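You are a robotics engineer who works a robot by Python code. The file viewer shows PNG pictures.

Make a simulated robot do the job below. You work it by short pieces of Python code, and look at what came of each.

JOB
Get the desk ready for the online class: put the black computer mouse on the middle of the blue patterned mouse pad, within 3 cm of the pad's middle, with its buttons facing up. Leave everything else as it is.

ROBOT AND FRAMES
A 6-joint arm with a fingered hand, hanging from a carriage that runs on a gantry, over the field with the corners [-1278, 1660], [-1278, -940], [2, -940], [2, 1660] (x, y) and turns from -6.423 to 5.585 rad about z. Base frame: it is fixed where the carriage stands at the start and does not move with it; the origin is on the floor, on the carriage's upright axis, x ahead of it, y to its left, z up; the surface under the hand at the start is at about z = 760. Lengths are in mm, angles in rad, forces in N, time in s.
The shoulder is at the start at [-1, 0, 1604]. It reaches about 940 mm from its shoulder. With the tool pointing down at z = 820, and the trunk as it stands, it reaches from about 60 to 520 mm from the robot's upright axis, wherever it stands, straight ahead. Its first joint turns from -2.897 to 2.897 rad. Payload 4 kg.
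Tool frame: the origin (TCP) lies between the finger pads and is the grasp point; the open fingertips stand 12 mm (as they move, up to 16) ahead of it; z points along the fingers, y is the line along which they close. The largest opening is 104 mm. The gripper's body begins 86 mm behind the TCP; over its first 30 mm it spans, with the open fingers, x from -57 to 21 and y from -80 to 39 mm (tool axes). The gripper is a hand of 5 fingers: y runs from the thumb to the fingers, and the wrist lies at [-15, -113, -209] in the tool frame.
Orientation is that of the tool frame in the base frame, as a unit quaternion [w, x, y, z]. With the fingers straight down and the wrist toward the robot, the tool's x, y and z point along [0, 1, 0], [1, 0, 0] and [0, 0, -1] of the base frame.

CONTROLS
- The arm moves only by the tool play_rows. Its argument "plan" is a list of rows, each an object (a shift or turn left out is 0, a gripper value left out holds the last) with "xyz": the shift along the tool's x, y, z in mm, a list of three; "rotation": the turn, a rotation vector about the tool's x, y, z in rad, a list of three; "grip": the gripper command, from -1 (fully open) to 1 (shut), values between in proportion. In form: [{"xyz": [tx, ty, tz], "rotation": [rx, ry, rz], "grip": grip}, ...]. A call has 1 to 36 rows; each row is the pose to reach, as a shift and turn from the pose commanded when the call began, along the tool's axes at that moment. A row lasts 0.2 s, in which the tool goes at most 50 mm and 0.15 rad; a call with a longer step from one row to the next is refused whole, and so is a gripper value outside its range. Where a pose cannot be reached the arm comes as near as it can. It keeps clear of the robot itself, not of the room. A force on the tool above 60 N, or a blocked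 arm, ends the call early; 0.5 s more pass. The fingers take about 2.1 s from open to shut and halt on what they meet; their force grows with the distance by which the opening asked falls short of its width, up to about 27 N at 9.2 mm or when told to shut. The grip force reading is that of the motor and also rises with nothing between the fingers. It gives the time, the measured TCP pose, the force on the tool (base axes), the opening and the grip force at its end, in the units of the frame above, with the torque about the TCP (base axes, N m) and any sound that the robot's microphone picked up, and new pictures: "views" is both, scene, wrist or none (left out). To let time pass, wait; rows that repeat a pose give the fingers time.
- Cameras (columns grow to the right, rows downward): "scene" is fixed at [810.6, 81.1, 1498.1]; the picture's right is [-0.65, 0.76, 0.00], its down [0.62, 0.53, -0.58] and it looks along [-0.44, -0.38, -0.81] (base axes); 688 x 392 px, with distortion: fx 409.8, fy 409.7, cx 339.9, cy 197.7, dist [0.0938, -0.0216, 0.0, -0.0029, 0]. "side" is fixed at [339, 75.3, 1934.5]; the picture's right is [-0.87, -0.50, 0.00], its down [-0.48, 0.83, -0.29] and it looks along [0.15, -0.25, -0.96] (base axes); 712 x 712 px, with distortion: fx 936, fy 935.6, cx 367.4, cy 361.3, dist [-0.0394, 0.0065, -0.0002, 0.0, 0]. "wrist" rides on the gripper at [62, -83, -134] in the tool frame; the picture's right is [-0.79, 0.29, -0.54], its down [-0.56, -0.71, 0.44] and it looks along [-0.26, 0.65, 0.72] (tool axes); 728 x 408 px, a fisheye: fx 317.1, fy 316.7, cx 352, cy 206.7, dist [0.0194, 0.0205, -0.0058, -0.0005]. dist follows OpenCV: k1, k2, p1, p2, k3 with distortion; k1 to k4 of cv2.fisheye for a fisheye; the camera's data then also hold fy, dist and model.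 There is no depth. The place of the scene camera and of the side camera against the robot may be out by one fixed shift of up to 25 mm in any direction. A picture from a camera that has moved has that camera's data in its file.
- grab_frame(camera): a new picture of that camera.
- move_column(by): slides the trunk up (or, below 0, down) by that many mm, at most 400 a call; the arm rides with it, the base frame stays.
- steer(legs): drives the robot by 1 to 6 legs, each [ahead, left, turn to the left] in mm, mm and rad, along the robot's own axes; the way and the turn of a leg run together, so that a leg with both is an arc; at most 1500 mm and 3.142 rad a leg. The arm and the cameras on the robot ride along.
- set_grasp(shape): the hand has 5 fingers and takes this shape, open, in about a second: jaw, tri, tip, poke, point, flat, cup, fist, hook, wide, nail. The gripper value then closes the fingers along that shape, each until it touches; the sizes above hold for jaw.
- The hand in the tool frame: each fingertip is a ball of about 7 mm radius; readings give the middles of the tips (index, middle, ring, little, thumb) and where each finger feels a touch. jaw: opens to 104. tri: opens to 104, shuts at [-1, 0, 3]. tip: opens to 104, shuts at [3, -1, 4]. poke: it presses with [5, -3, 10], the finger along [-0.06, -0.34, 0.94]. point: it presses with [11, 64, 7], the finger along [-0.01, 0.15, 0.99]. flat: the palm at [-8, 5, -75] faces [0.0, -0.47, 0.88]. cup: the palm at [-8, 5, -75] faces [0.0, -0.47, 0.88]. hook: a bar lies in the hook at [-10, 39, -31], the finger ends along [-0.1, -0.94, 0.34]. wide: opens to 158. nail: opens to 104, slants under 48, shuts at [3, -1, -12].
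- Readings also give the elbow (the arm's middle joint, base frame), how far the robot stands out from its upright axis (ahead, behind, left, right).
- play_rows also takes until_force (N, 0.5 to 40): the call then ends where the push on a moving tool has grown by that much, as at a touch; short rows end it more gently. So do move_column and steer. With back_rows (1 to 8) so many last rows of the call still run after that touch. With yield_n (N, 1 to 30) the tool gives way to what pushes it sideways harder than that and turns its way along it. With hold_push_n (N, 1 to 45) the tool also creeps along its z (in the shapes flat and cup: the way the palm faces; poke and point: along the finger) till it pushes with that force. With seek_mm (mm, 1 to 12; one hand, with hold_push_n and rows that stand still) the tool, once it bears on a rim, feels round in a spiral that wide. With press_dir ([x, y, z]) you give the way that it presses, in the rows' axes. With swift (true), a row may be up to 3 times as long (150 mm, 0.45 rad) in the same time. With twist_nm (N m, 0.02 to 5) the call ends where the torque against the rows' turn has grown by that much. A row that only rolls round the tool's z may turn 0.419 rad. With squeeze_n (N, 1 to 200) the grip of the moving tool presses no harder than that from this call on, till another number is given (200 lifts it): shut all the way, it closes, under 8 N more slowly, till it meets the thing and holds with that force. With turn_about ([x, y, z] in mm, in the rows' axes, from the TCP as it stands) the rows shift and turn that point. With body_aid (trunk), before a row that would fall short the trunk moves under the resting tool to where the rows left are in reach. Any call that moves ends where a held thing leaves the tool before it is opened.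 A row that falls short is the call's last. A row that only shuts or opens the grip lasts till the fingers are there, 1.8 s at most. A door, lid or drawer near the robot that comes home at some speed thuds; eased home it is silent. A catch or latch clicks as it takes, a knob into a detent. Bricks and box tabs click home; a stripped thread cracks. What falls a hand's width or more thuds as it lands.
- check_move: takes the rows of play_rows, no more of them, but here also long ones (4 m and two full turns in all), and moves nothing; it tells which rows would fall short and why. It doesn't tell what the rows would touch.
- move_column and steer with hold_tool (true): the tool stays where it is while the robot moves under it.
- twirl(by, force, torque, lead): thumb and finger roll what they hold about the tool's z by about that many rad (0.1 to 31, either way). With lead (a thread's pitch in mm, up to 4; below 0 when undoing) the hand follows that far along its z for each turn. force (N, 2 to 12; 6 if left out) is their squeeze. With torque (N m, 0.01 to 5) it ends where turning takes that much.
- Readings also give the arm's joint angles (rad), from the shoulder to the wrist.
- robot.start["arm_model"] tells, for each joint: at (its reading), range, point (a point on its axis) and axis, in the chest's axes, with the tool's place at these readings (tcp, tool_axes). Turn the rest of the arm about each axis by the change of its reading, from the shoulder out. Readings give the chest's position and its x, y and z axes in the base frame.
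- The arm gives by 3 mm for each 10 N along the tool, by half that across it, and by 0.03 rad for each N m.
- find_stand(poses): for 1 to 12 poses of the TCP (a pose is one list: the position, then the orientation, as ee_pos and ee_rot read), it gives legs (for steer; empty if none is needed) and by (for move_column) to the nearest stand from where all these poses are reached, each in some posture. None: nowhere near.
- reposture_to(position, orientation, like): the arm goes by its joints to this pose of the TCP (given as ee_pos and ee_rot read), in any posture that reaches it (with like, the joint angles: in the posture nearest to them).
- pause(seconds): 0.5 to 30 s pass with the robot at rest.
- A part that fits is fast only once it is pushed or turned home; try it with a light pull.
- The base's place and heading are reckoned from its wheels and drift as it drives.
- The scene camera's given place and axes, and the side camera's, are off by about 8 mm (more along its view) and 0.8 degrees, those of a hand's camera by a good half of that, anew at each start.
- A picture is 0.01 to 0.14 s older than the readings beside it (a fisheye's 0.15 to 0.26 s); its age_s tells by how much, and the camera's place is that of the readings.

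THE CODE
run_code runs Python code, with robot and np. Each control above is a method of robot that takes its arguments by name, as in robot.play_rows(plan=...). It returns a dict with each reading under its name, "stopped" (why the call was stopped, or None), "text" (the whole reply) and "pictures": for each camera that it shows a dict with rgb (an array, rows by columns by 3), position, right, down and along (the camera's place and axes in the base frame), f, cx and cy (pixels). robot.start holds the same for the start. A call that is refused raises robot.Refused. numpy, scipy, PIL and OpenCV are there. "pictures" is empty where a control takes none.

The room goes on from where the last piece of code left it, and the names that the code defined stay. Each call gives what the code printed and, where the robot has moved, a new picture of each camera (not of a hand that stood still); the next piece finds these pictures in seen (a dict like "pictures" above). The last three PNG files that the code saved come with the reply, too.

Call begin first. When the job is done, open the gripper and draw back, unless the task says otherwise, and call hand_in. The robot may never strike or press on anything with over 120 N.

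Request:
begin()

```text
The code runs in /workdir/runs/start0.
time_s: 0.0
ee_pos: [325.1, -353.5, 1047.8]
ee_rot: [0.0, 0.707, 0.707, -0.001]
ft_force: [-0.3, -0.1, -0.8]
wrist_torque: [0.02, 0.03, 0.01]
opening: 103.6
grip_force: 0.1
shape: jaw
fingertips: [[11.1, 57.8, 2.8], [-9.6, 58.9, 3.3], [-31.3, 59.5, 0.2], [-54.5, 54.9, -18.4], [0.0, -57.9, 1.9]]
joint angles: [1.23, 0.33, 0.0, 1.377, -1.412, -0.96, 0.223]
elbow: [50.5, -149.2, 1259.5]
trunk travel left (down, up): [-554.0, 44.0]
robot x, y, heading: [0.3, 3.3, -0.004]
stands out: [402.0, 94.0, 94.0, 431.0]
chest position: [-1.2, -0.1, 1604.4]
chest axes: [[1.0, 0.0, 0.0], [0.0, 1.0, 0.0], [0.0, 0.0, 1.0]]
at 0 s; pictures: scene, wrist, side
```

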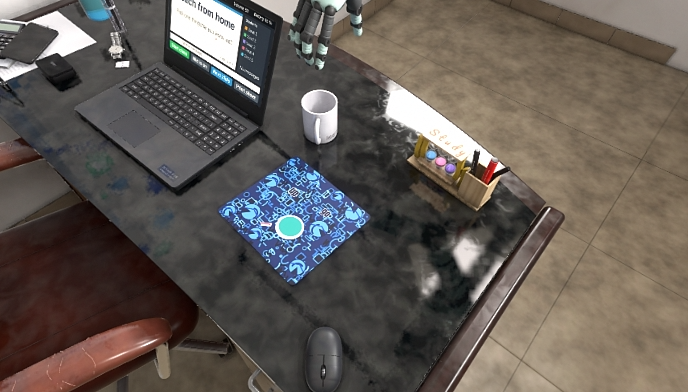

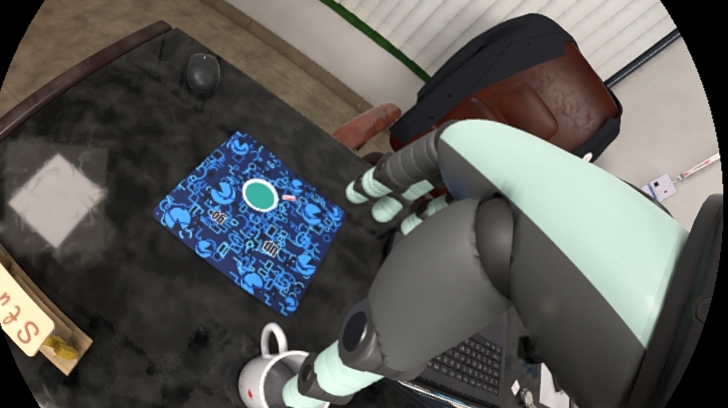

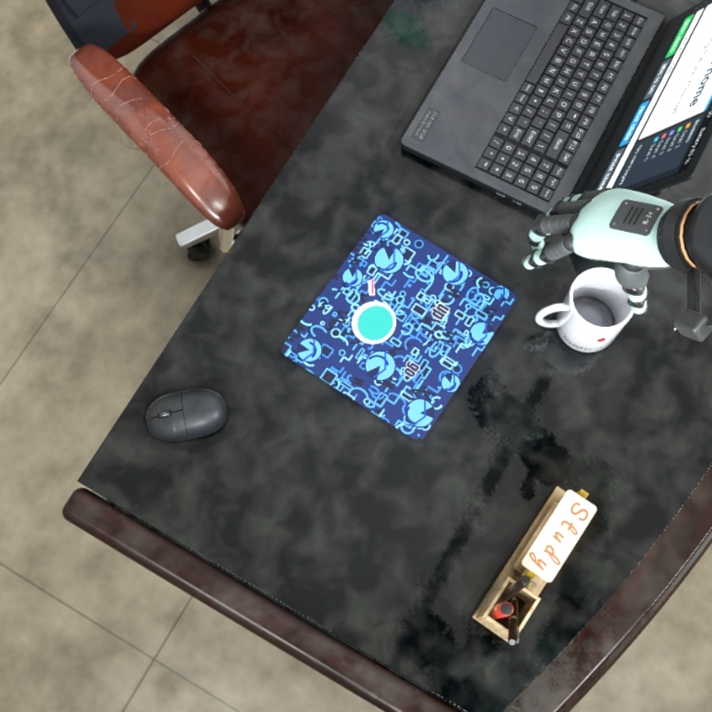

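```python
import cv2, numpy as np
from PIL import Image
S=robot.start
print(S.keys())
P=S['pictures']
for k,v in P.items():
    print(k,{a:b for a,b in v.items() if a!='rgb'})
print(S['arm_model'])
def crop(pic,box,s,name):
    im=Image.fromarray(pic['rgb']).crop(box)
    im=im.resize((int(im.width*s),int(im.height*s)),Image.BICUBIC); im.save(name)
crop(P['side'],(270,200,530,450),4,'a.png')
crop(P['scene'],(205,145,385,392),4,'b.png')
crop(P['side'],(120,360,260,470),7,'c.png')
```

```text
dict_keys(['stopped', 'text', 'time_s', 'ee_pos', 'ee_rot', 'ft_force', 'wrist_torque', 'opening', 'grip_force', 'shape', 'fingertips', 'joint angles', 'elbow', 'trunk travel left (down, up)', 'robot x, y, heading', 'stands out', 'chest position', 'chest axes', 'pictures', 'arm_model'])
scene {'position': array([ 810.6,   81.1, 1498.1]), 'right': array([-0.6509,  0.7591,  0.    ]), 'down': array([ 0.6171,  0.5292, -0.5823]), 'along': array([-0.4421, -0.3791, -0.813 ]), 'f': 409.8, 'cx': 339.9, 'cy': 197.7, 'fy': 409.7, 'dist': array([ 0.0938, -0.0216,  0.    , -0.0029,  0.    ]), 'model': 'radial', 'age_s': 0.097}
wrist {'position': array([ 240.2, -292.5, 1183.6]), 'right': array([ 0.2888, -0.7891,  0.542 ]), 'down': array([-0.7064, -0.5578, -0.4358]), 'along': array([ 0.6462, -0.257 , -0.7186]), 'f': 317.1, 'cx': 352.0, 'cy': 206.7, 'fy': 316.7, 'dist': array([ 0.0194,  0.0205, -0.0058, -0.0005]), 'model': 'fisheye', 'age_s': 0.221}
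side {'position': array([ 339. ,   75.3, 1934.5]), 'right': array([-0.8668, -0.4987,  0.    ]), 'down': array([-0.4769,  0.8288, -0.2926]), 'along': array([ 0.1459, -0.2536, -0.9562]), 'f': 936.0, 'cx': 367.4, 'cy': 361.3, 'fy': 935.6, 'dist': array([-0.0394,  0.0065, -0.0002,  0.    ,  0.    ]), 'model': 'radial', 'age_s': 0.046}
{'at': [1.23028, 0.32952, 0.0, 1.37706, -1.41162, -0.95906, 0.22393], 'range': [[-2.86234, 2.86234], [-1.15192, 2.16421], [0.0, 0.0], [0.03491, 2.56563], [-1.46608, 1.46608], [-2.00713, 2.00713], [-3.00197, 3.00197]], 'point': [[0.0, 0.0, 102.8], [0.0, 0.0, 0.0], [12.2, -34.4, -106.7], [52.5, -148.1, -343.5], [135.5, -382.6, -347.4], [212.4, -368.4, -345.7], [254.5, -368.4, -401.6]], 'axis': [[0.0, 0.0, -1.0], [-0.9426, -0.334, 0.0], [0.0, 0.0, 0.0], [-0.9426, -0.334, 0.0], [0.0452, -0.1276, -0.9908], [0.1774, -0.975, 0.1337], [0.6016, -0.0001, -0.7988]], 'slides': [False, False, False, False, False, False, False], 'tcp': [325.8, -353.4, -555.0], 'tool_axes': [[0.0, 1.0, 0.0], [1.0, 0.0, -0.0003], [-0.0003, 0.0, -1.0]]}
at 0 s; pictures: a.png, b.png, c.png
```

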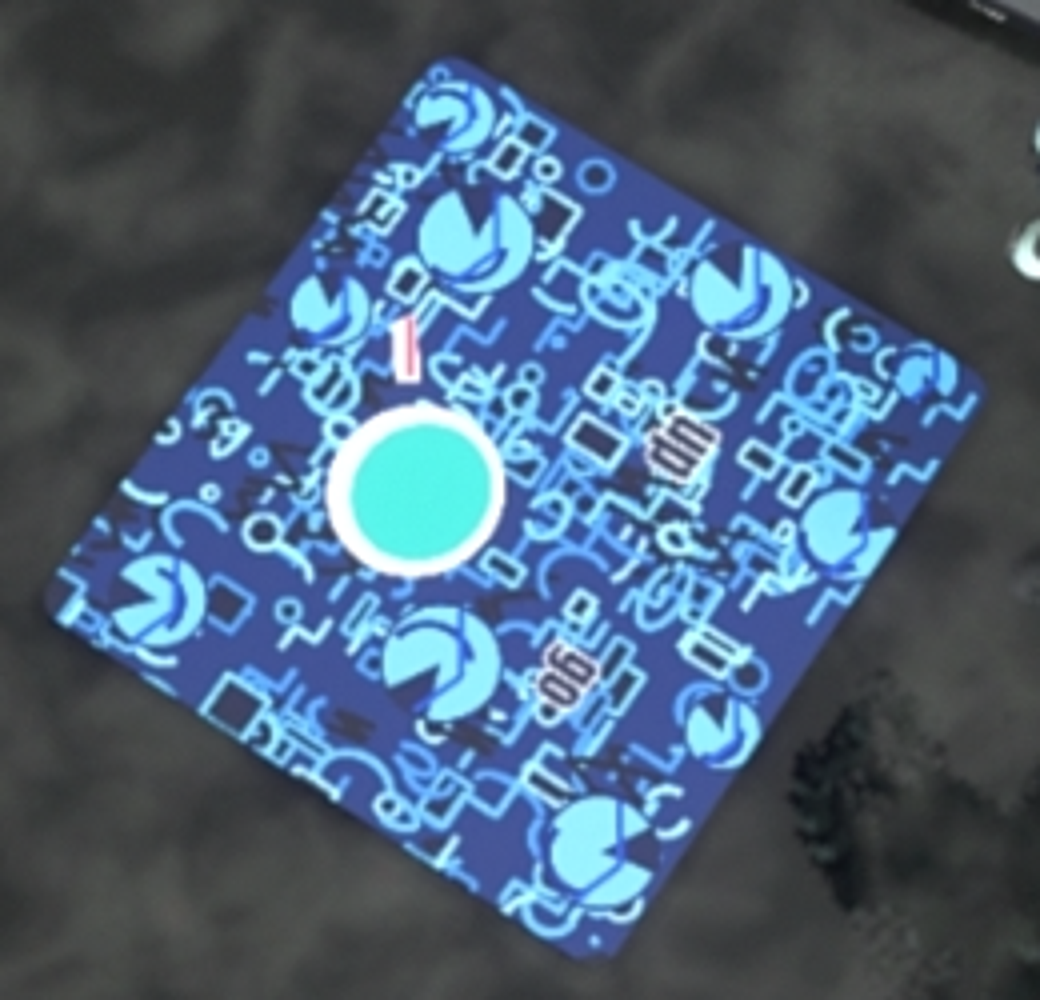

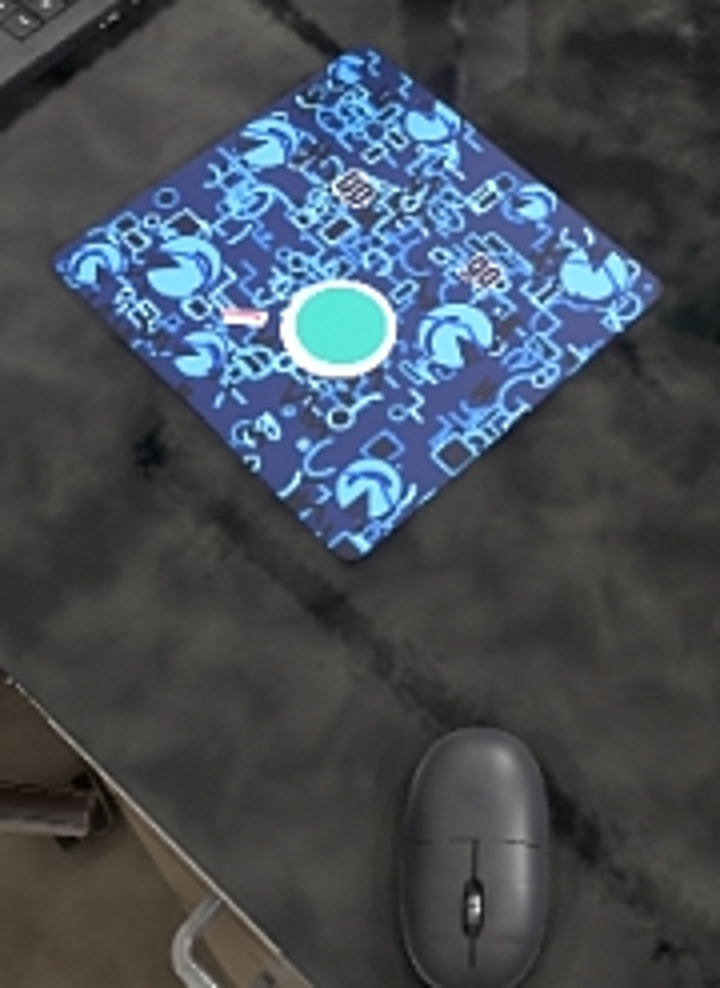

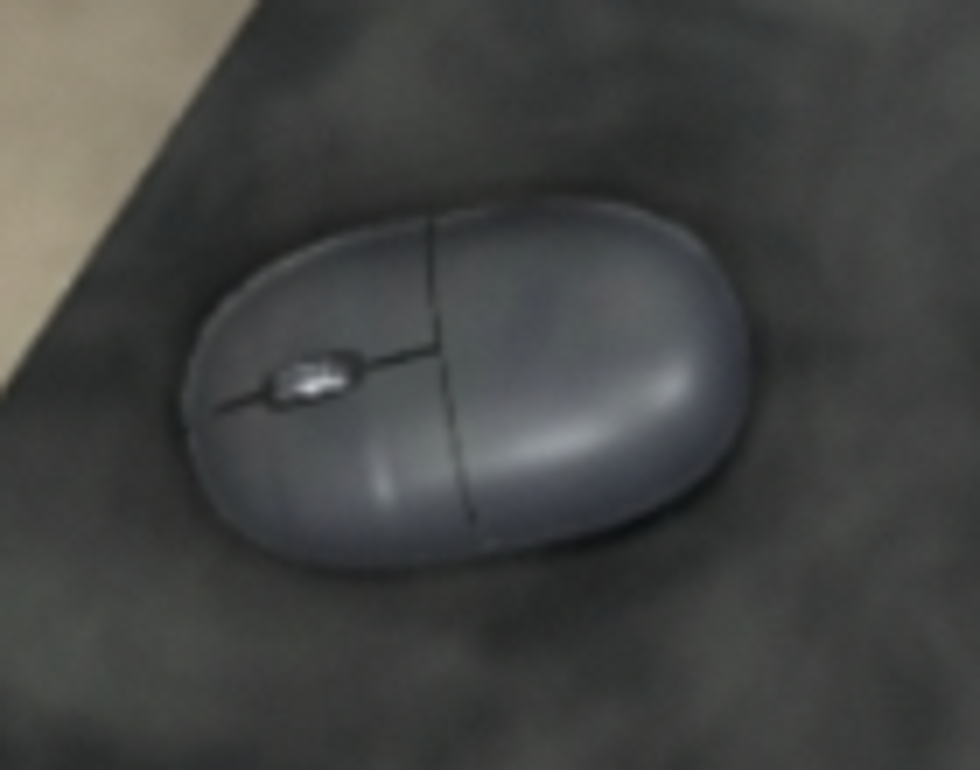

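```python
from scipy.spatial.transform import Rotation as Rot
def Kof(p): return np.array([[p['f'],0,p['cx']],[0,p.get('fy',p['f']),p['cy']],[0,0,1.]])
def Rof(p): return np.array([p['right'],p['down'],p['along']])
def ray(p,uv):
    pt=np.array([[uv]],float)
    if p['model']=='fisheye': n=cv2.fisheye.undistortPoints(pt,Kof(p),np.array(p['dist'],float))
    else: n=cv2.undistortPoints(pt,Kof(p),np.array(p['dist'],float))
    d=Rof(p).T@np.array([n[0,0,0],n[0,0,1],1]); return np.array(p['position'],float),d/np.linalg.norm(d)
def onz(p,uv,z):
    o,d=ray(p,uv); return o+d*(z-o[2])/d[2]
def proj(p,X):
    X=np.atleast_2d(np.array(X,float)); c=(X-p['position'])@Rof(p).T
    if p['model']=='fisheye': u,_=cv2.fisheye.projectPoints(c[None],np.zeros(3),np.zeros(3),Kof(p),np.array(p['dist'],float))
    else: u,_=cv2.projectPoints(c,np.zeros(3),np.zeros(3),Kof(p),np.array(p['dist'],float))
    return u.reshape(-1,2)
def tri(obs):
    A=np.zeros((3,3));b=np.zeros(3);rs=[]
    for p,uv in obs:
        o,d=ray(p,uv);M=np.eye(3)-np.outer(d,d);A+=M;b+=M@o;rs.append((o,M))
    X=np.linalg.solve(A,b); return X.round(1),[round(float(np.linalg.norm(M@(X-o))),1) for o,M in rs]
sd=lambda x,y:(270+x/4-.5,200+y/4-.5)
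sc=lambda x,y:(205+x/4-.5,145+y/4-.5)
pts={'c1':(sd(440,48),sc(48,265),(346,209)),'c2':(sd(995,380),sc(360,38),(292,318)),'c3':(sd(600,970),sc(668,288),(153,213)),'c4':(sd(38,603),sc(350,568),(238,129)),
'disc':(sd(418,492),sc(341,326),(260,194)),'up':(sd(680,447),sc(354,188),(270,247)),'go':(sd(567,677),sc(482,270),(219,216)),'red':(sd(407,350),sc(243,317),(288,198)),
'wheel':((120+315/7-.5,360+380/7-.5),sc(474,905),(204,61)),'T':((120+438/7-.5,360+350/7-.5),sc(474,842),None)}
for k,(a,b,c) in pts.items():
    print(k,tri([(P['side'],a),(P['scene'],b)]), tri([(P['side'],a),(P['scene'],b),(P['wrist'],c)]) if c else None, onz(P['wrist'],c,762).round() if c else None)
crop(P['wrist'],(140,40,360,330),4,'a.png')
```

```text
c1 (array([ 610.2, -429.3,  772.8]), [2.8, 2.8]) (array([ 609.2, -434.8,  762.2]), [4.0, 4.1, 2.4]) [ 606. -434.  762.]
c2 (array([ 390. , -415.8,  774.2]), [3.2, 3.2]) (array([ 384.8, -423.2,  760.8]), [6.5, 4.5, 4.3]) [ 380. -423.  762.]
c3 (array([ 406.5, -175.6,  766.9]), [1.3, 1.3]) (array([ 403.7, -178.6,  757.8]), [3.8, 2.2, 2.2]) [ 400. -181.  762.]
c4 (array([ 627. , -193.1,  762.7]), [2.5, 2.5]) (array([ 625.5, -194.2,  754. ]), [3.1, 4.5, 4.2]) [ 614. -194.  762.]
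disc (array([ 536.9, -287.1,  770.4]), [3.0, 3.0]) (array([ 534.6, -291.8,  757.9]), [5.0, 4.3, 2.9]) [ 528. -292.  762.]
up (array([ 469.5, -343.5,  771.8]), [3.0, 3.0]) (array([ 465.6, -349.1,  758.2]), [5.6, 4.9, 4.2]) [ 459. -348.  762.]
go (array([ 463.1, -255.8,  769.4]), [2.5, 2.5]) (array([ 460.1, -259.4,  758.9]), [4.5, 3.7, 3.0]) [ 455. -260.  762.]
red (array([ 565.5, -329.4,  769.7]), [3.4, 3.4]) (array([ 563.1, -335.3,  754.9]), [5.5, 5.4, 3.8]) [ 553. -334.  762.]
wheel (array([702.6, -44. , 785.8]), [2.8, 2.8]) (array([702.7, -45.7, 770.9]), [4.9, 4.2, 2.7]) [709. -41. 762.]
T (array([685.3, -59.5, 789.4]), [2.9, 2.9]) None None
at 0 s; pictures: a.png
```

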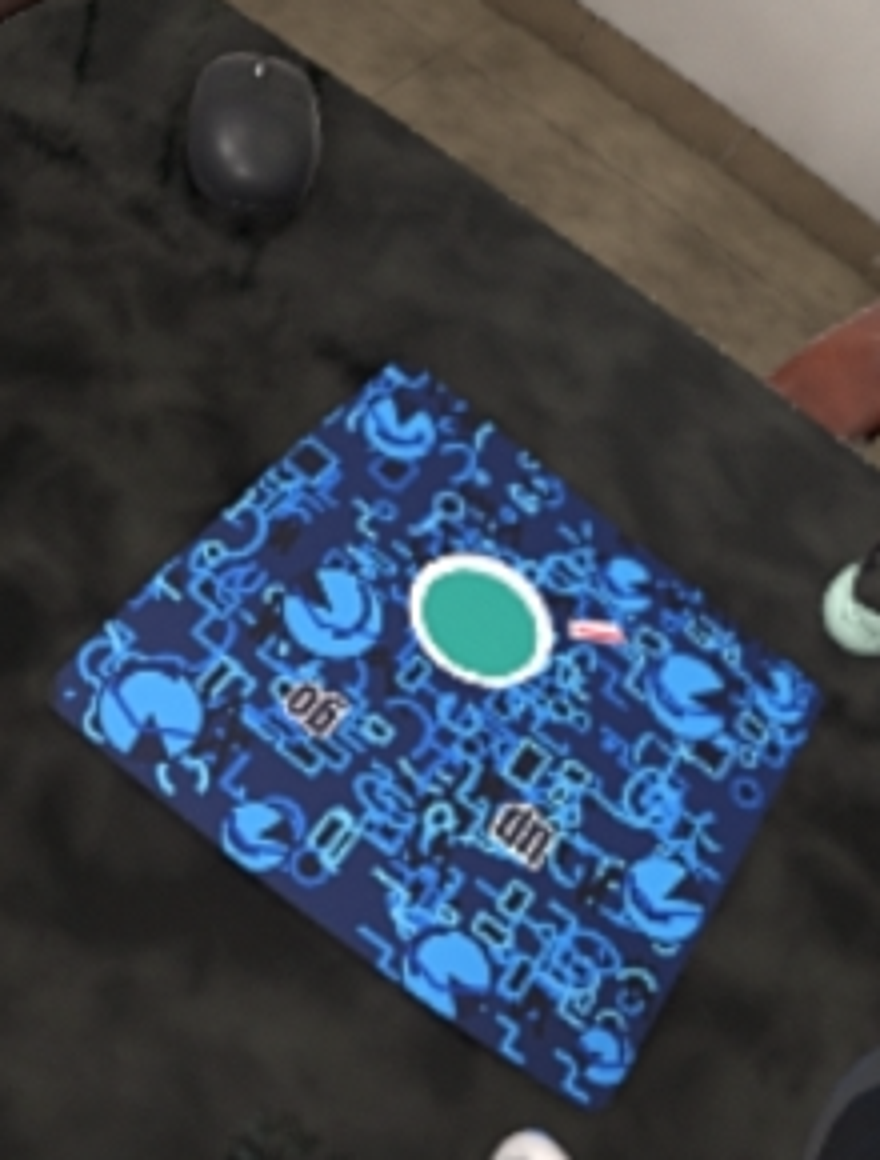

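```python
cs=lambda x,y:(120+x/7-.5,360+y/7-.5)
for n,uv in dict(front=cs(183,420),rear=cs(752,345),s1=cs(432,213),s2=cs(480,550)).items():
    print(n,onz(P['side'],uv,775).round(1))
for n,uv in dict(corner=(79,482),edge=(245,228),rim1=(80,490),rim2=(440,690),lap1=(402,148),lap2=(545,212),mug=(600,295)).items():
    print(n,onz(P['side'],uv,765).round(1))
def Rdown(a):
    y=np.array([np.cos(a),np.sin(a),0]);z=np.array([0,0,-1.]);return np.array([np.cross(y,z),y,z]).T
def quat(R):
    q=Rot.from_matrix(R).as_quat();return [float(q[3]),float(q[0]),float(q[1]),float(q[2])]
def Rq(q): return Rot.from_quat([q[1],q[2],q[3],q[0]]).as_matrix()
a=np.radians(-48)
poses=[[683,-62,775]+quat(Rdown(a)),[683,-62,900]+quat(Rdown(a)),[505,-305,778]+quat(Rdown(a)),[505,-305,900]+quat(Rdown(a))]
print(robot.find_stand(poses=poses)['text'])
print(robot.find_stand(poses=poses[:2])['text'])
```

```text
front [722.2 -24.  775. ]
rear [639.8 -87.8 775. ]
s1 [704.2 -79.5 775. ]
s2 [662.  -30.9 775. ]
corner [753.5  84.9 765. ]
edge [ 757.8 -316.7  765. ]
rim1 [746.6  92.6 765. ]
rim2 [239.5  75.6 765. ]
lap1 [ 631.9 -531.4  765. ]
lap2 [ 412.7 -543.3  765. ]
mug [ 293.8 -470.7  765. ]
legs: []
by: -500.0
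legs: []
by: -500.0
at 0 s; pictures: scene, wrist, side
```

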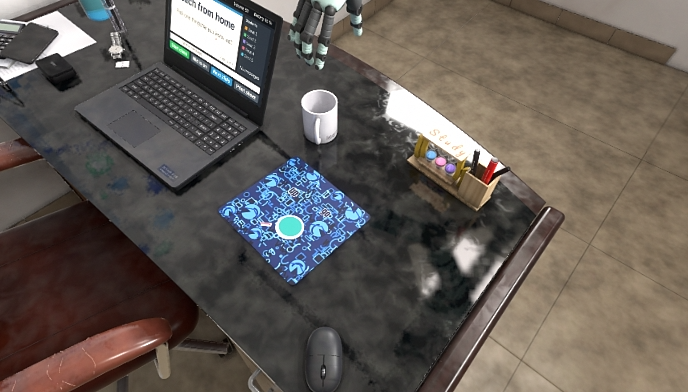

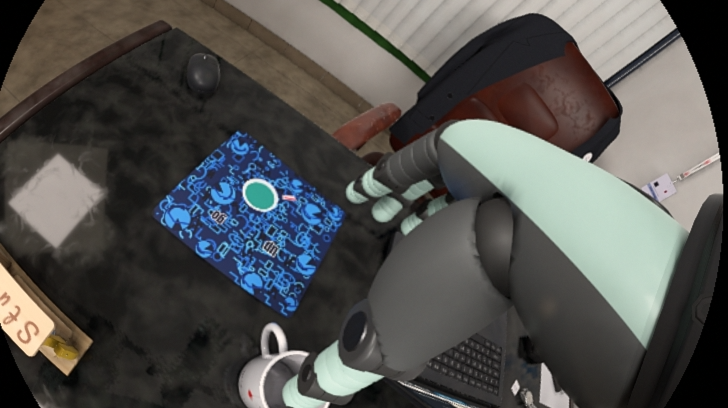

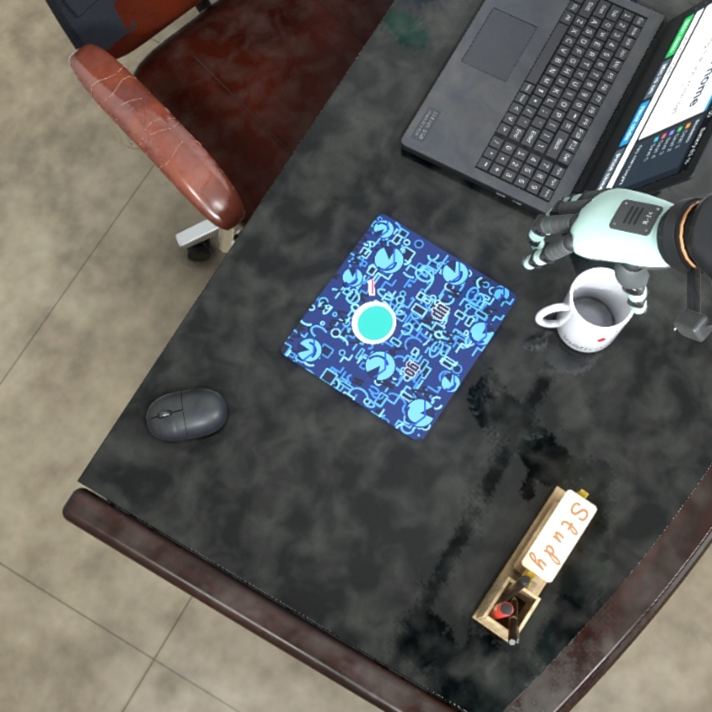

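```python
from scipy.optimize import least_squares
AM=S['arm_model']; q0=np.array(AM['at']); rng=np.array(AM['range']); PT=np.array(AM['point']); AX=np.array(AM['axis'])
T0=np.array(AM['tcp']); R0=np.array(AM['tool_axes']).T
def fk(q):
    R=np.eye(3);t=np.zeros(3);pts=[]
    for i in range(7):
        pts.append(R@PT[i]+t)
        if np.linalg.norm(AX[i])<.5: continue
        Ri=Rot.from_rotvec(AX[i]/np.linalg.norm(AX[i])*(q[i]-q0[i])).as_matrix()
        t=t+R@(PT[i]-Ri@PT[i]); R=R@Ri
    return R@T0+t,R@R0,np.array(pts)
idx=[0,1,3,4,5,6]
def ik(p,R,chest,qi):
    def full(x):
        q=np.zeros(7);q[idx]=x;return q
    def f(x):
        pp,RR,_=fk(full(x));return np.r_[pp+chest-p,300*Rot.from_matrix(RR@R.T).as_rotvec()]
    r=least_squares(f,np.clip(np.array(qi)[idx],rng[idx,0]+1e-3,rng[idx,1]-1e-3),bounds=(rng[idx,0],rng[idx,1]))
    return full(r.x),np.linalg.norm(r.fun)
np.set_printoptions(suppress=True,precision=2,linewidth=160)
a=np.radians(-50)
for cy in (0,150,-150):
  for dz in (-200,-300,-400,-500):
    ch=np.array([-1,cy,1604+dz])
    for p in ([683,-62,772],[683,-62,900],[505,-305,775],[505,-305,900]):
        q,e=ik(np.array(p),Rdown(a),ch,q0); pts=fk(q)[2]+ch
        print(cy,dz,p,round(e,1),q,pts[3].round(),pts[4].round(),pts[6].round())
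```

```text
0 -200 [683, -62, 772] 36.8 [-0.08  0.86  0.    0.18  0.55 -0.51  0.54] [ 308.   25. 1188.] [ 501.   41. 1031.] [592. -25. 942.]
0 -200 [683, -62, 900] 0.0 [-0.13  0.85  0.    0.59  0.87 -0.85  0.17] [ 304.   39. 1185.] [ 541.   68. 1116.] [ 626.  -17. 1053.]
0 -200 [505, -305, 775] 0.0 [ 0.44  0.36  0.    1.07  0.37 -0.8   0.08] [ 151.  -71. 1066.] [ 367. -171.  994.] [ 448. -260.  928.]
0 -200 [505, -305, 900] 0.0 [ 0.39  0.38  0.    1.45  0.74 -1.14 -0.29] [ 159.  -65. 1068.] [ 388. -158. 1094.] [ 448. -260. 1053.]
0 -300 [683, -62, 772] 0.0 [-0.12  0.88  0.    0.43  0.76 -0.76  0.3 ] [ 312.   36. 1095.] [538.  63. 996.] [626. -17. 925.]
0 -300 [683, -62, 900] 0.0 [-0.15  0.91  0.    0.82  1.22 -0.99 -0.25] [ 316.   47. 1104.] [ 562.   84. 1105.] [ 626.  -17. 1053.]
0 -300 [505, -305, 775] 0.0 [ 0.4   0.36  0.    1.4   0.62 -1.08 -0.18] [152. -65. 965.] [ 381. -161.  973.] [ 448. -260.  928.]
0 -300 [505, -305, 900] 20.6 [ 0.67  0.59  0.    1.59 -1.47 -1.69  1.64] [ 187. -148. 1012.] [ 362. -286. 1122.] [ 442. -260. 1069.]
0 -400 [683, -62, 772] 0.0 [-0.14  0.88  0.    0.78  1.13 -0.97 -0.13] [310.  45. 994.] [555.  80. 978.] [626. -17. 925.]
0 -400 [683, -62, 900] 27.8 [ 0.11  0.99  0.    1.1  -1.47 -1.98  2.12] [ 332.  -38. 1029.] [ 562.  -65. 1120.] [ 604.  -19. 1067.]
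0 -400 [505, -305, 775] 0.0 [ 0.34  0.51  0.    1.53  1.27 -1.24 -0.81] [203. -72. 895.] [ 426. -150.  974.] [ 448. -260.  928.]
0 -400 [505, -305, 900] 0.0 [ 0.6   0.59  0.    1.8  -0.71 -1.82  0.92] [ 197. -136.  913.] [ 358. -247. 1066.] [ 448. -260. 1053.]
0 -500 [683, -62, 772] 40.6 [ 0.12  0.94  0.    1.14 -1.47 -1.97  2.13] [323. -38. 914.] [ 554.  -66. 1001.] [596. -19. 947.]
0 -500 [683, -62, 900] 4.6 [ 0.11  1.15  0.    1.04 -1.31 -2.01  1.93] [355. -38. 984.] [ 576.  -61. 1097.] [ 628.  -20. 1053.]
0 -500 [505, -305, 775] 0.0 [ 0.62  0.57  0.    1.76 -0.87 -1.77  1.07] [ 190. -136.  808.] [ 356. -255.  950.] [ 448. -260.  928.]
0 -500 [505, -305, 900] 3.7 [ 0.57  0.75  0.    1.85 -0.43 -2.01  0.64] [ 238. -152.  854.] [ 372. -237. 1046.] [ 448. -261. 1051.]
150 -200 [683, -62, 772] 44.1 [ 0.18  0.86  0.    0.2   0.4  -0.45  0.39] [ 304.   93. 1188.] [ 497.   58. 1035.] [584. -15. 946.]
150 -200 [683, -62, 900] 0.0 [ 0.15  0.87  0.    0.56  0.62 -0.81  0.14] [ 307.  104. 1191.] [ 543.   69. 1118.] [ 626.  -17. 1053.]
150 -200 [505, -305, 775] 0.9 [ 0.72  0.83  0.    0.21  0.1  -0.4   0.08] [ 228.  -49. 1179.] [ 374. -177. 1024.] [ 447. -259.  929.]
150 -200 [505, -305, 900] 0.0 [ 0.7   0.59  0.    1.08  0.2  -1.03 -0.03] [ 183.   -6. 1113.] [ 372. -167. 1101.] [ 448. -260. 1053.]
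150 -300 [683, -62, 772] 0.0 [ 0.16  0.95  0.    0.3   0.52 -0.66  0.26] [ 322.   99. 1116.] [ 541.   64. 1003.] [626. -17. 925.]
150 -300 [683, -62, 900] 0.0 [ 0.12  0.9   0.    0.84  0.94 -1.03 -0.22] [ 314.  113. 1098.] [ 561.   83. 1102.] [ 626.  -17. 1053.]
150 -300 [505, -305, 775] 0.0 [ 0.71  0.6   0.    1.    0.17 -0.95 -0.01] [ 183.   -7. 1014.] [ 371. -168.  982.] [ 448. -260.  928.]
150 -300 [505, -305, 900] 0.0 [ 0.67  0.65  0.    1.3   0.45 -1.29 -0.27] [ 200.  -10. 1027.] [ 390. -161. 1083.] [ 448. -260. 1053.]
150 -400 [683, -62, 772] 0.0 [ 0.13  0.87  0.    0.79  0.84 -0.99 -0.12] [308. 111. 990.] [555.  80. 976.] [626. -17. 925.]
150 -400 [683, -62, 900] 53.0 [ 0.37  1.    0.    1.15 -1.47 -1.83  1.9 ] [ 312.   29. 1031.] [ 524.  -52. 1133.] [ 585.  -12. 1079.]
150 -400 [505, -305, 775] 0.0 [ 0.68  0.62  0.    1.26  0.35 -1.23 -0.18] [193.  -8. 921.] [ 383. -163.  961.] [ 448. -260.  928.]
150 -400 [505, -305, 900] 10.3 [ 0.85  0.8   0.    1.4  -0.82 -1.56  0.85] [195. -71. 969.] [ 342. -237. 1083.] [ 441. -262. 1058.]
150 -500 [683, -62, 772] 65.7 [ 0.37  0.95  0.    1.18 -1.47 -1.82  1.9 ] [304.  31. 916.] [ 517.  -52. 1014.] [578. -11. 960.]
150 -500 [683, -62, 900] 17.2 [ 0.35  1.19  0.    0.99 -1.47 -1.86  1.89] [ 339.   24. 1000.] [ 549.  -54. 1110.] [ 609.  -15. 1058.]
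150 -500 [505, -305, 775] 18.8 [ 0.83  0.73  0.    1.42 -0.51 -1.52  0.55] [188. -56. 849.] [ 340. -222.  953.] [ 436. -267.  934.]
150 -500 [505, -305, 900] 21.8 [ 0.86  1.13  0.    1.1  -1.47 -1.59  1.47] [ 231. -119.  976.] [ 374. -284. 1096.] [ 463. -271. 1046.]
-150 -200 [683, -62, 772] 55.9 [-0.33  0.88  0.    0.16  0.65 -0.57  0.69] [ 296.  -49. 1194.] [ 480.   13. 1038.] [578. -42. 950.]
-150 -200 [683, -62, 900] 7.7 [-0.36  1.08  0.    0.1   0.84 -0.72  0.52] [ 326.  -27. 1260.] [ 525.   48. 1131.] [ 619.  -21. 1055.]
-150 -200 [505, -305, 775] 0.0 [ 0.06  0.24  0.    1.24  0.74 -0.86  0.1 ] [ 125. -157. 1048.] [ 366. -172.  989.] [ 448. -260.  928.]
-150 -200 [505, -305, 900] 0.0 [ 0.    0.33  0.    1.56  1.32 -1.08 -0.53] [ 157. -151. 1061.] [ 403. -152. 1103.] [ 448. -260. 1053.]
-150 -300 [683, -62, 772] 16.3 [-0.35  1.03  0.    0.12  0.8  -0.69  0.56] [ 320.  -32. 1143.] [ 516.   41. 1009.] [611. -25. 930.]
-150 -300 [683, -62, 900] 75.8 [-0.11  0.89  0.    1.08 -1.47 -2.01  2.37] [ 312. -116. 1095.] [ 552.  -89. 1154.] [ 576.  -38. 1097.]
-150 -300 [505, -305, 775] 0.0 [ 0.01  0.3   0.    1.51  1.17 -1.05 -0.37] [ 144. -152.  955.] [ 392. -155.  977.] [ 448. -260.  928.]
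-150 -300 [505, -305, 900] 0.0 [ 0.36  0.43  0.    1.8  -1.33 -1.88  1.74] [ 176. -217.  977.] [ 380. -294. 1098.] [ 448. -260. 1053.]
-150 -400 [683, -62, 772] 90.4 [-0.11  0.85  0.    1.09 -1.47 -2.01  2.39] [ 304. -116.  984.] [ 545.  -89. 1038.] [568. -38. 981.]
-150 -400 [683, -62, 900] 35.4 [-0.1   1.05  0.    0.96 -1.47 -2.01  2.34] [ 342. -114. 1050.] [ 579.  -89. 1122.] [ 606.  -38. 1066.]
-150 -400 [505, -305, 775] 6.8 [ 0.37  0.43  0.    1.74 -1.47 -1.86  1.88] [ 177. -218.  878.] [ 386. -299.  986.] [ 447. -260.  934.]
-150 -400 [505, -305, 900] 9.0 [ 0.33  0.48  0.    2.   -0.78 -2.01  1.18] [ 196. -217.  889.] [ 368. -274. 1060.] [ 446. -265. 1048.]
-150 -500 [683, -62, 772] 44.2 [-0.11  1.    0.    1.   -1.47 -2.01  2.34] [ 333. -115.  932.] [ 571.  -89. 1001.] [597. -38. 945.]
-150 -500 [683, -62, 900] 27.6 [-0.1   1.3   0.    0.71 -1.47 -2.01  2.33] [ 369. -111. 1040.] [ 606.  -86. 1111.] [ 633.  -35. 1056.]
-150 -500 [505, -305, 775] 0.0 [ 0.32  0.46  0.    1.96 -0.87 -2.    1.28] [ 191. -214.  785.] [ 370. -274.  946.] [ 448. -260.  928.]
-150 -500 [505, -305, 900] 57.6 [ 0.35  0.59  0.    2.06 -0.55 -2.01  0.91] [ 224. -232.  812.] [ 364. -283. 1011.] [ 444. -285. 1017.]
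at 0 s; pictures: none, as the robot has not moved
```

```python
last=S
def pose(): return np.array(last['ee_pos'],float),Rq(last['ee_rot'])
def rows_to(p,R=None,step=30,rstep=0.1,grip=None,hold=0):
    p0,Rc=pose(); R=Rc if R is None else R
    d=Rc.T@(np.array(p,float)-p0); rv=Rot.from_matrix(Rc.T@R).as_rotvec()
    n=int(max(1,np.ceil(np.linalg.norm(d)/step),np.ceil(np.linalg.norm(rv)/rstep)))
    rows=[]
    for i in list(range(1,n+1))+[n]*hold:
        r={'xyz':(d*i/n).tolist(),'rotation':(rv*i/n).tolist()}
        if grip is not None: r['grip']=grip
        rows.append(r)
    return rows
def show(r):
    for k in ('stopped','time_s','ee_pos','ee_rot','ft_force','wrist_torque','opening','grip_force','joint angles','elbow','chest position'): print(k,r.get(k),end='; ')
    print()
def go(p,R=None,step=30,rstep=0.1,grip=None,hold=0,**kw):
    global last
    last=robot.play_rows(plan=rows_to(p,R,step,rstep,grip,hold),**kw); show(last); return last
a=np.radians(-50)
q,e=ik(np.array([560,-180,1180.]),Rdown(a),np.array([-1,0,1604]),q0);print(q,e)
rows=rows_to([560,-180,1180],Rdown(a))
print(robot.check_move(plan=rows)['text'])
```

```text
[ 0.38  0.59  0.    1.54 -1.47 -1.84  1.88] 30.9204779722034
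would fall short: row 11 (row 11: joint 4 at its end (1 is at the shoulder); short by 20.0 mm and 0.052 rad; the last pose is in reach with the trunk moved by -50.0 mm; with body_aid the robot looks for a place from which the rows are in reach)
fingertips at the last pose, as now bent (base frame): [[605.0, -217.0, 1178.0], [590.0, -232.0, 1177.0], [574.0, -245.0, 1181.0], [553.0, -258.0, 1199.0], [521.0, -135.0, 1179.0]]
at 0 s; pictures: scene, wrist, side
```

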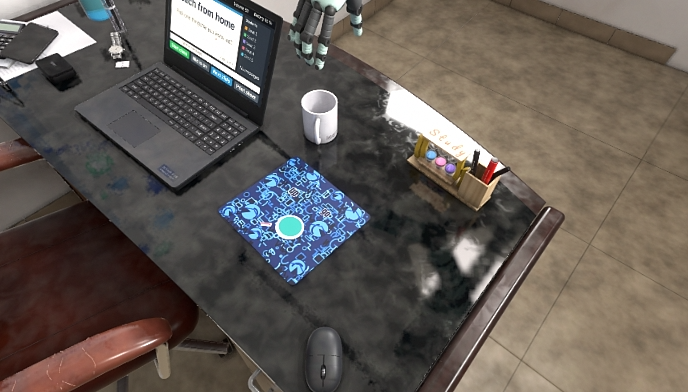

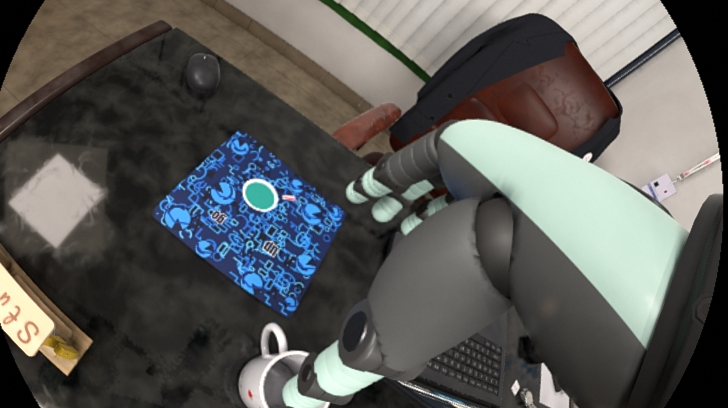

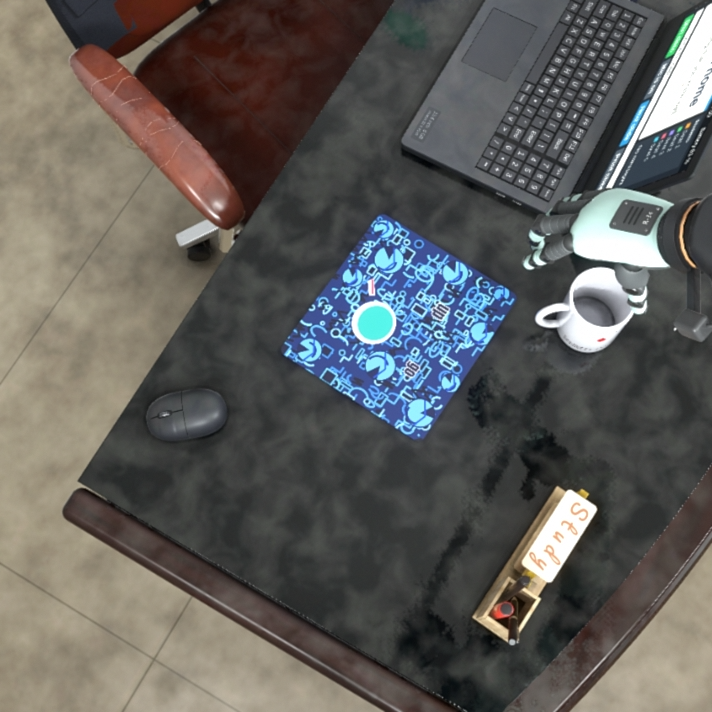

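```python
rows=rows_to([560,-180,1110],Rdown(a))
t=robot.check_move(plan=rows)['text'];print(t)
if 'would fall short' not in t:
    go([560,-180,1110],Rdown(a),views='both')
    V=[last['pictures']['wrist']]
```

```text
every row is in reach
fingertips at the last pose, as now bent (base frame): [[605.0, -217.0, 1108.0], [590.0, -232.0, 1107.0], [574.0, -245.0, 1111.0], [553.0, -257.0, 1129.0], [522.0, -135.0, 1109.0]]
stopped None; time_s 2.7; ee_pos [560.4, -180.0, 1115.1]; ee_rot [-0.002, 0.94, 0.341, 0.0]; ft_force [0.9, 0.8, -0.4]; wrist_torque [-0.03, 0.03, 0.02]; opening 103.7; grip_force 0.1; joint angles [0.065, 0.473, 0.0, 1.363, 1.159, -1.077, -0.414]; elbow [200.7, -13.9, 1288.5]; chest position [-1.2, -0.1, 1604.4];
at 3 s; pictures: scene, wrist, side
```

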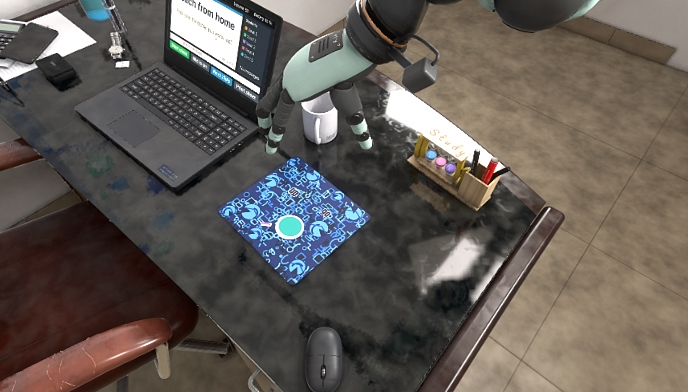

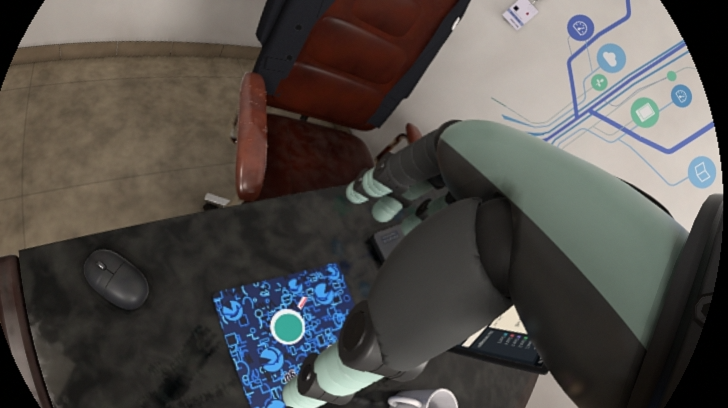

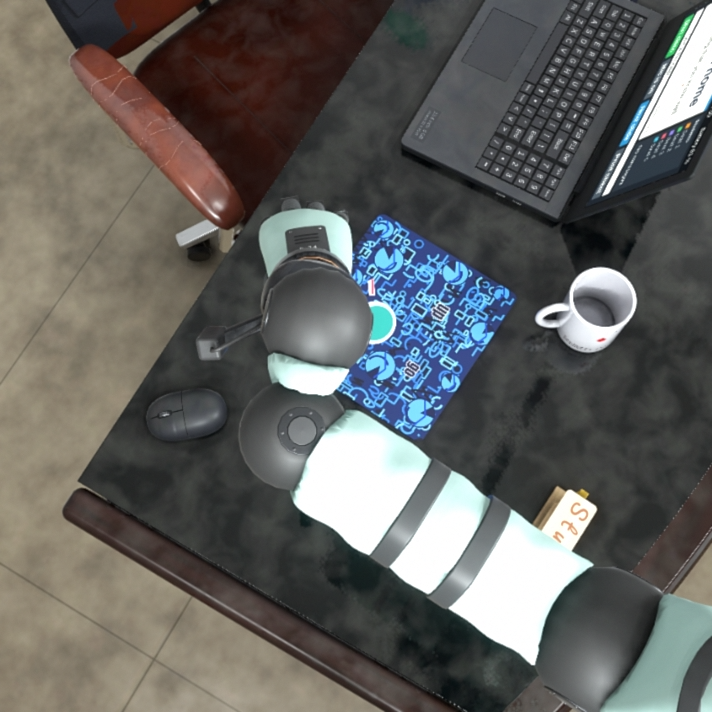

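```python
def grab(c='wrist'):
    r=robot.grab_frame(camera=c); return r['pictures'][c]
last=robot.pause(seconds=0.5);show(last);V=[P['wrist'],grab()]
last=robot.move_column(by=-200);show(last)
last=robot.pause(seconds=0.5);show(last);V.append(grab())
```

```text
stopped None; time_s 3.2; ee_pos [560.2, -180.3, 1115.0]; ee_rot [-0.001, 0.94, 0.341, 0.0]; ft_force [0.8, -0.3, -0.4]; wrist_torque [-0.04, 0.03, -0.01]; opening 103.7; grip_force 0.1; joint angles [0.066, 0.473, 0.0, 1.365, 1.157, -1.077, -0.412]; elbow [201.4, -13.9, 1288.0]; chest position [-1.2, -0.1, 1604.4]; 
stopped None; time_s 6.2; ee_pos [559.3, -179.6, 915.0]; ee_rot [-0.001, 0.94, 0.341, 0.0]; ft_force [-1.2, 0.0, -1.5]; wrist_torque [-0.02, 0.01, 0.0]; opening 103.7; grip_force 0.0; joint angles [0.066, 0.471, 0.0, 1.361, 1.147, -1.075, -0.401]; elbow [203.7, -11.0, 1088.2]; chest position [-2.0, -0.3, 1406.2]; 
stopped None; time_s 6.8; ee_pos [559.3, -179.7, 914.8]; ee_rot [-0.001, 0.94, 0.341, 0.0]; ft_force [-0.1, 0.2, 0.2]; wrist_torque [0.01, -0.02, 0.01]; opening 103.7; grip_force 0.1; joint angles [0.068, 0.469, 0.0, 1.361, 1.145, -1.075, -0.401]; elbow [201.4, -14.2, 1087.1]; chest position [-2.0, -0.3, 1406.2];
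at 7 s; pictures: scene, wrist, side
```

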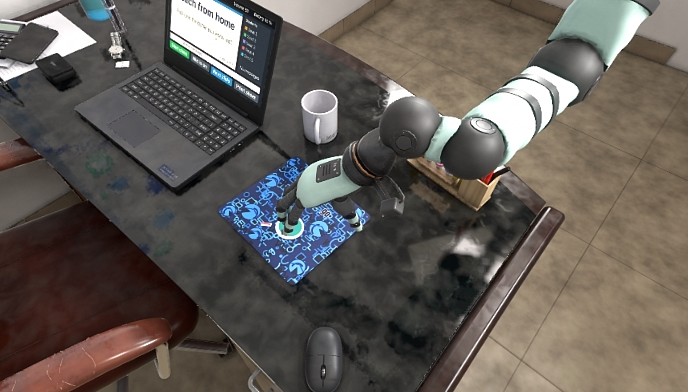

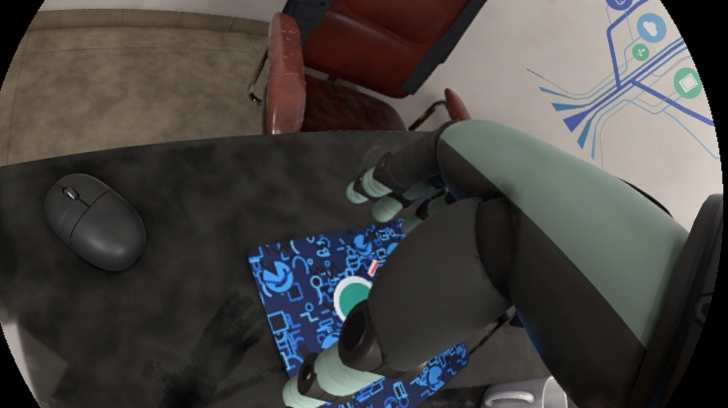

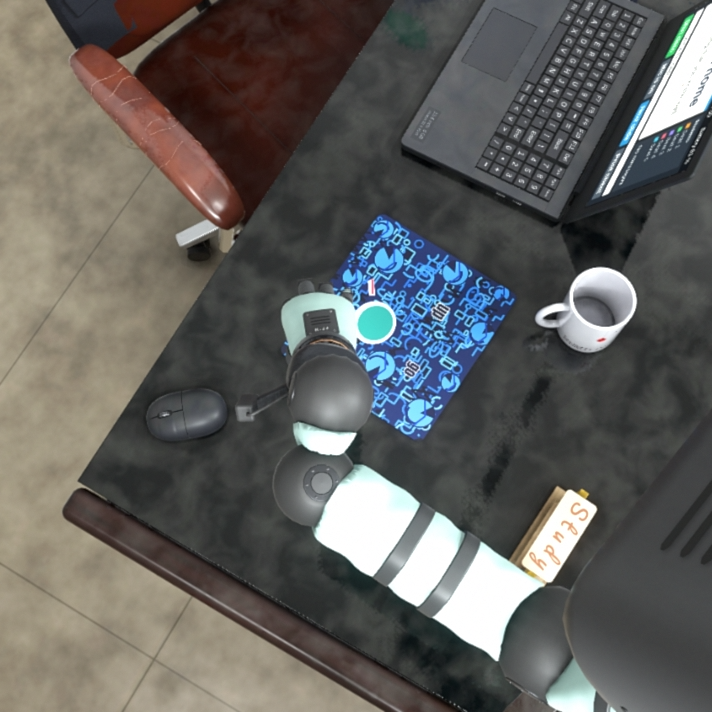

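```python
last=robot.move_column(by=-80);show(last)
last=robot.pause(seconds=0.5);V.append(grab())
go([585,20-40,835],Rdown(a),hold=2);V.append(grab())
for i,v in enumerate(V): print(i,v['position'],proj(v,[[683,-58,780]]))
def zoom(v,X,h=80,s=6,name=None):
    u=proj(v,X)[0].round().astype(int); box=(u[0]-h,u[1]-h,u[0]+h,u[1]+h)
    im=Image.fromarray(v['rgb']).crop(box).resize((2*h*s,2*h*s),Image.BICUBIC)
    im=Image.fromarray((255*(np.array(im)/255.)**0.6).astype(np.uint8))
    if name: im.save(name)
    print(name,'box',box,'s',s); return im
zoom(V[2],[683,-58,775],name='a.png');zoom(V[3],[683,-58,775],name='b.png');zoom(V[4],[683,-58,775],name='c.png')
```

```text
stopped None; time_s 8.3; ee_pos [560.7, -180.0, 833.1]; ee_rot [-0.001, 0.94, 0.341, 0.001]; ft_force [-0.4, 0.2, -0.3]; wrist_torque [0.02, -0.02, -0.02]; opening 103.7; grip_force 0.2; joint angles [0.066, 0.473, 0.0, 1.367, 1.159, -1.079, -0.417]; elbow [202.1, -14.2, 1006.3]; chest position [-1.9, 0.6, 1322.7]; 
stopped None; time_s 10.8; ee_pos [582.7, -18.4, 836.0]; ee_rot [-0.001, 0.94, 0.341, 0.0]; ft_force [0.0, 0.4, 0.1]; wrist_torque [0.02, 0.0, -0.02]; opening 103.7; grip_force 0.1; joint angles [-0.271, 0.583, 0.0, 1.194, 1.424, -0.984, -0.342]; elbow [227.2, 64.9, 1031.5]; chest position [-2.0, 0.6, 1322.7]; 
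0 [ 240.2 -292.5 1183.6] [[204.65  63.91]]
1 [ 551.8  -79.  1248.1] [[115.07 274.22]]
2 [ 553.9  -77.9 1048.4] [[ 93.3  214.99]]
3 [553.3 -77.8 968.6] [[ 78.64 160.79]]
4 [576.8  85.2 971.2] [[298.13 162.35]]
a.png box (np.int64(14), np.int64(137), np.int64(174), np.int64(297)) s 6
b.png box (np.int64(0), np.int64(85), np.int64(160), np.int64(245)) s 6
c.png box (np.int64(216), np.int64(86), np.int64(376), np.int64(246)) s 6
at 11 s; pictures: scene, wrist, side, a.png, b.png, c.png
```

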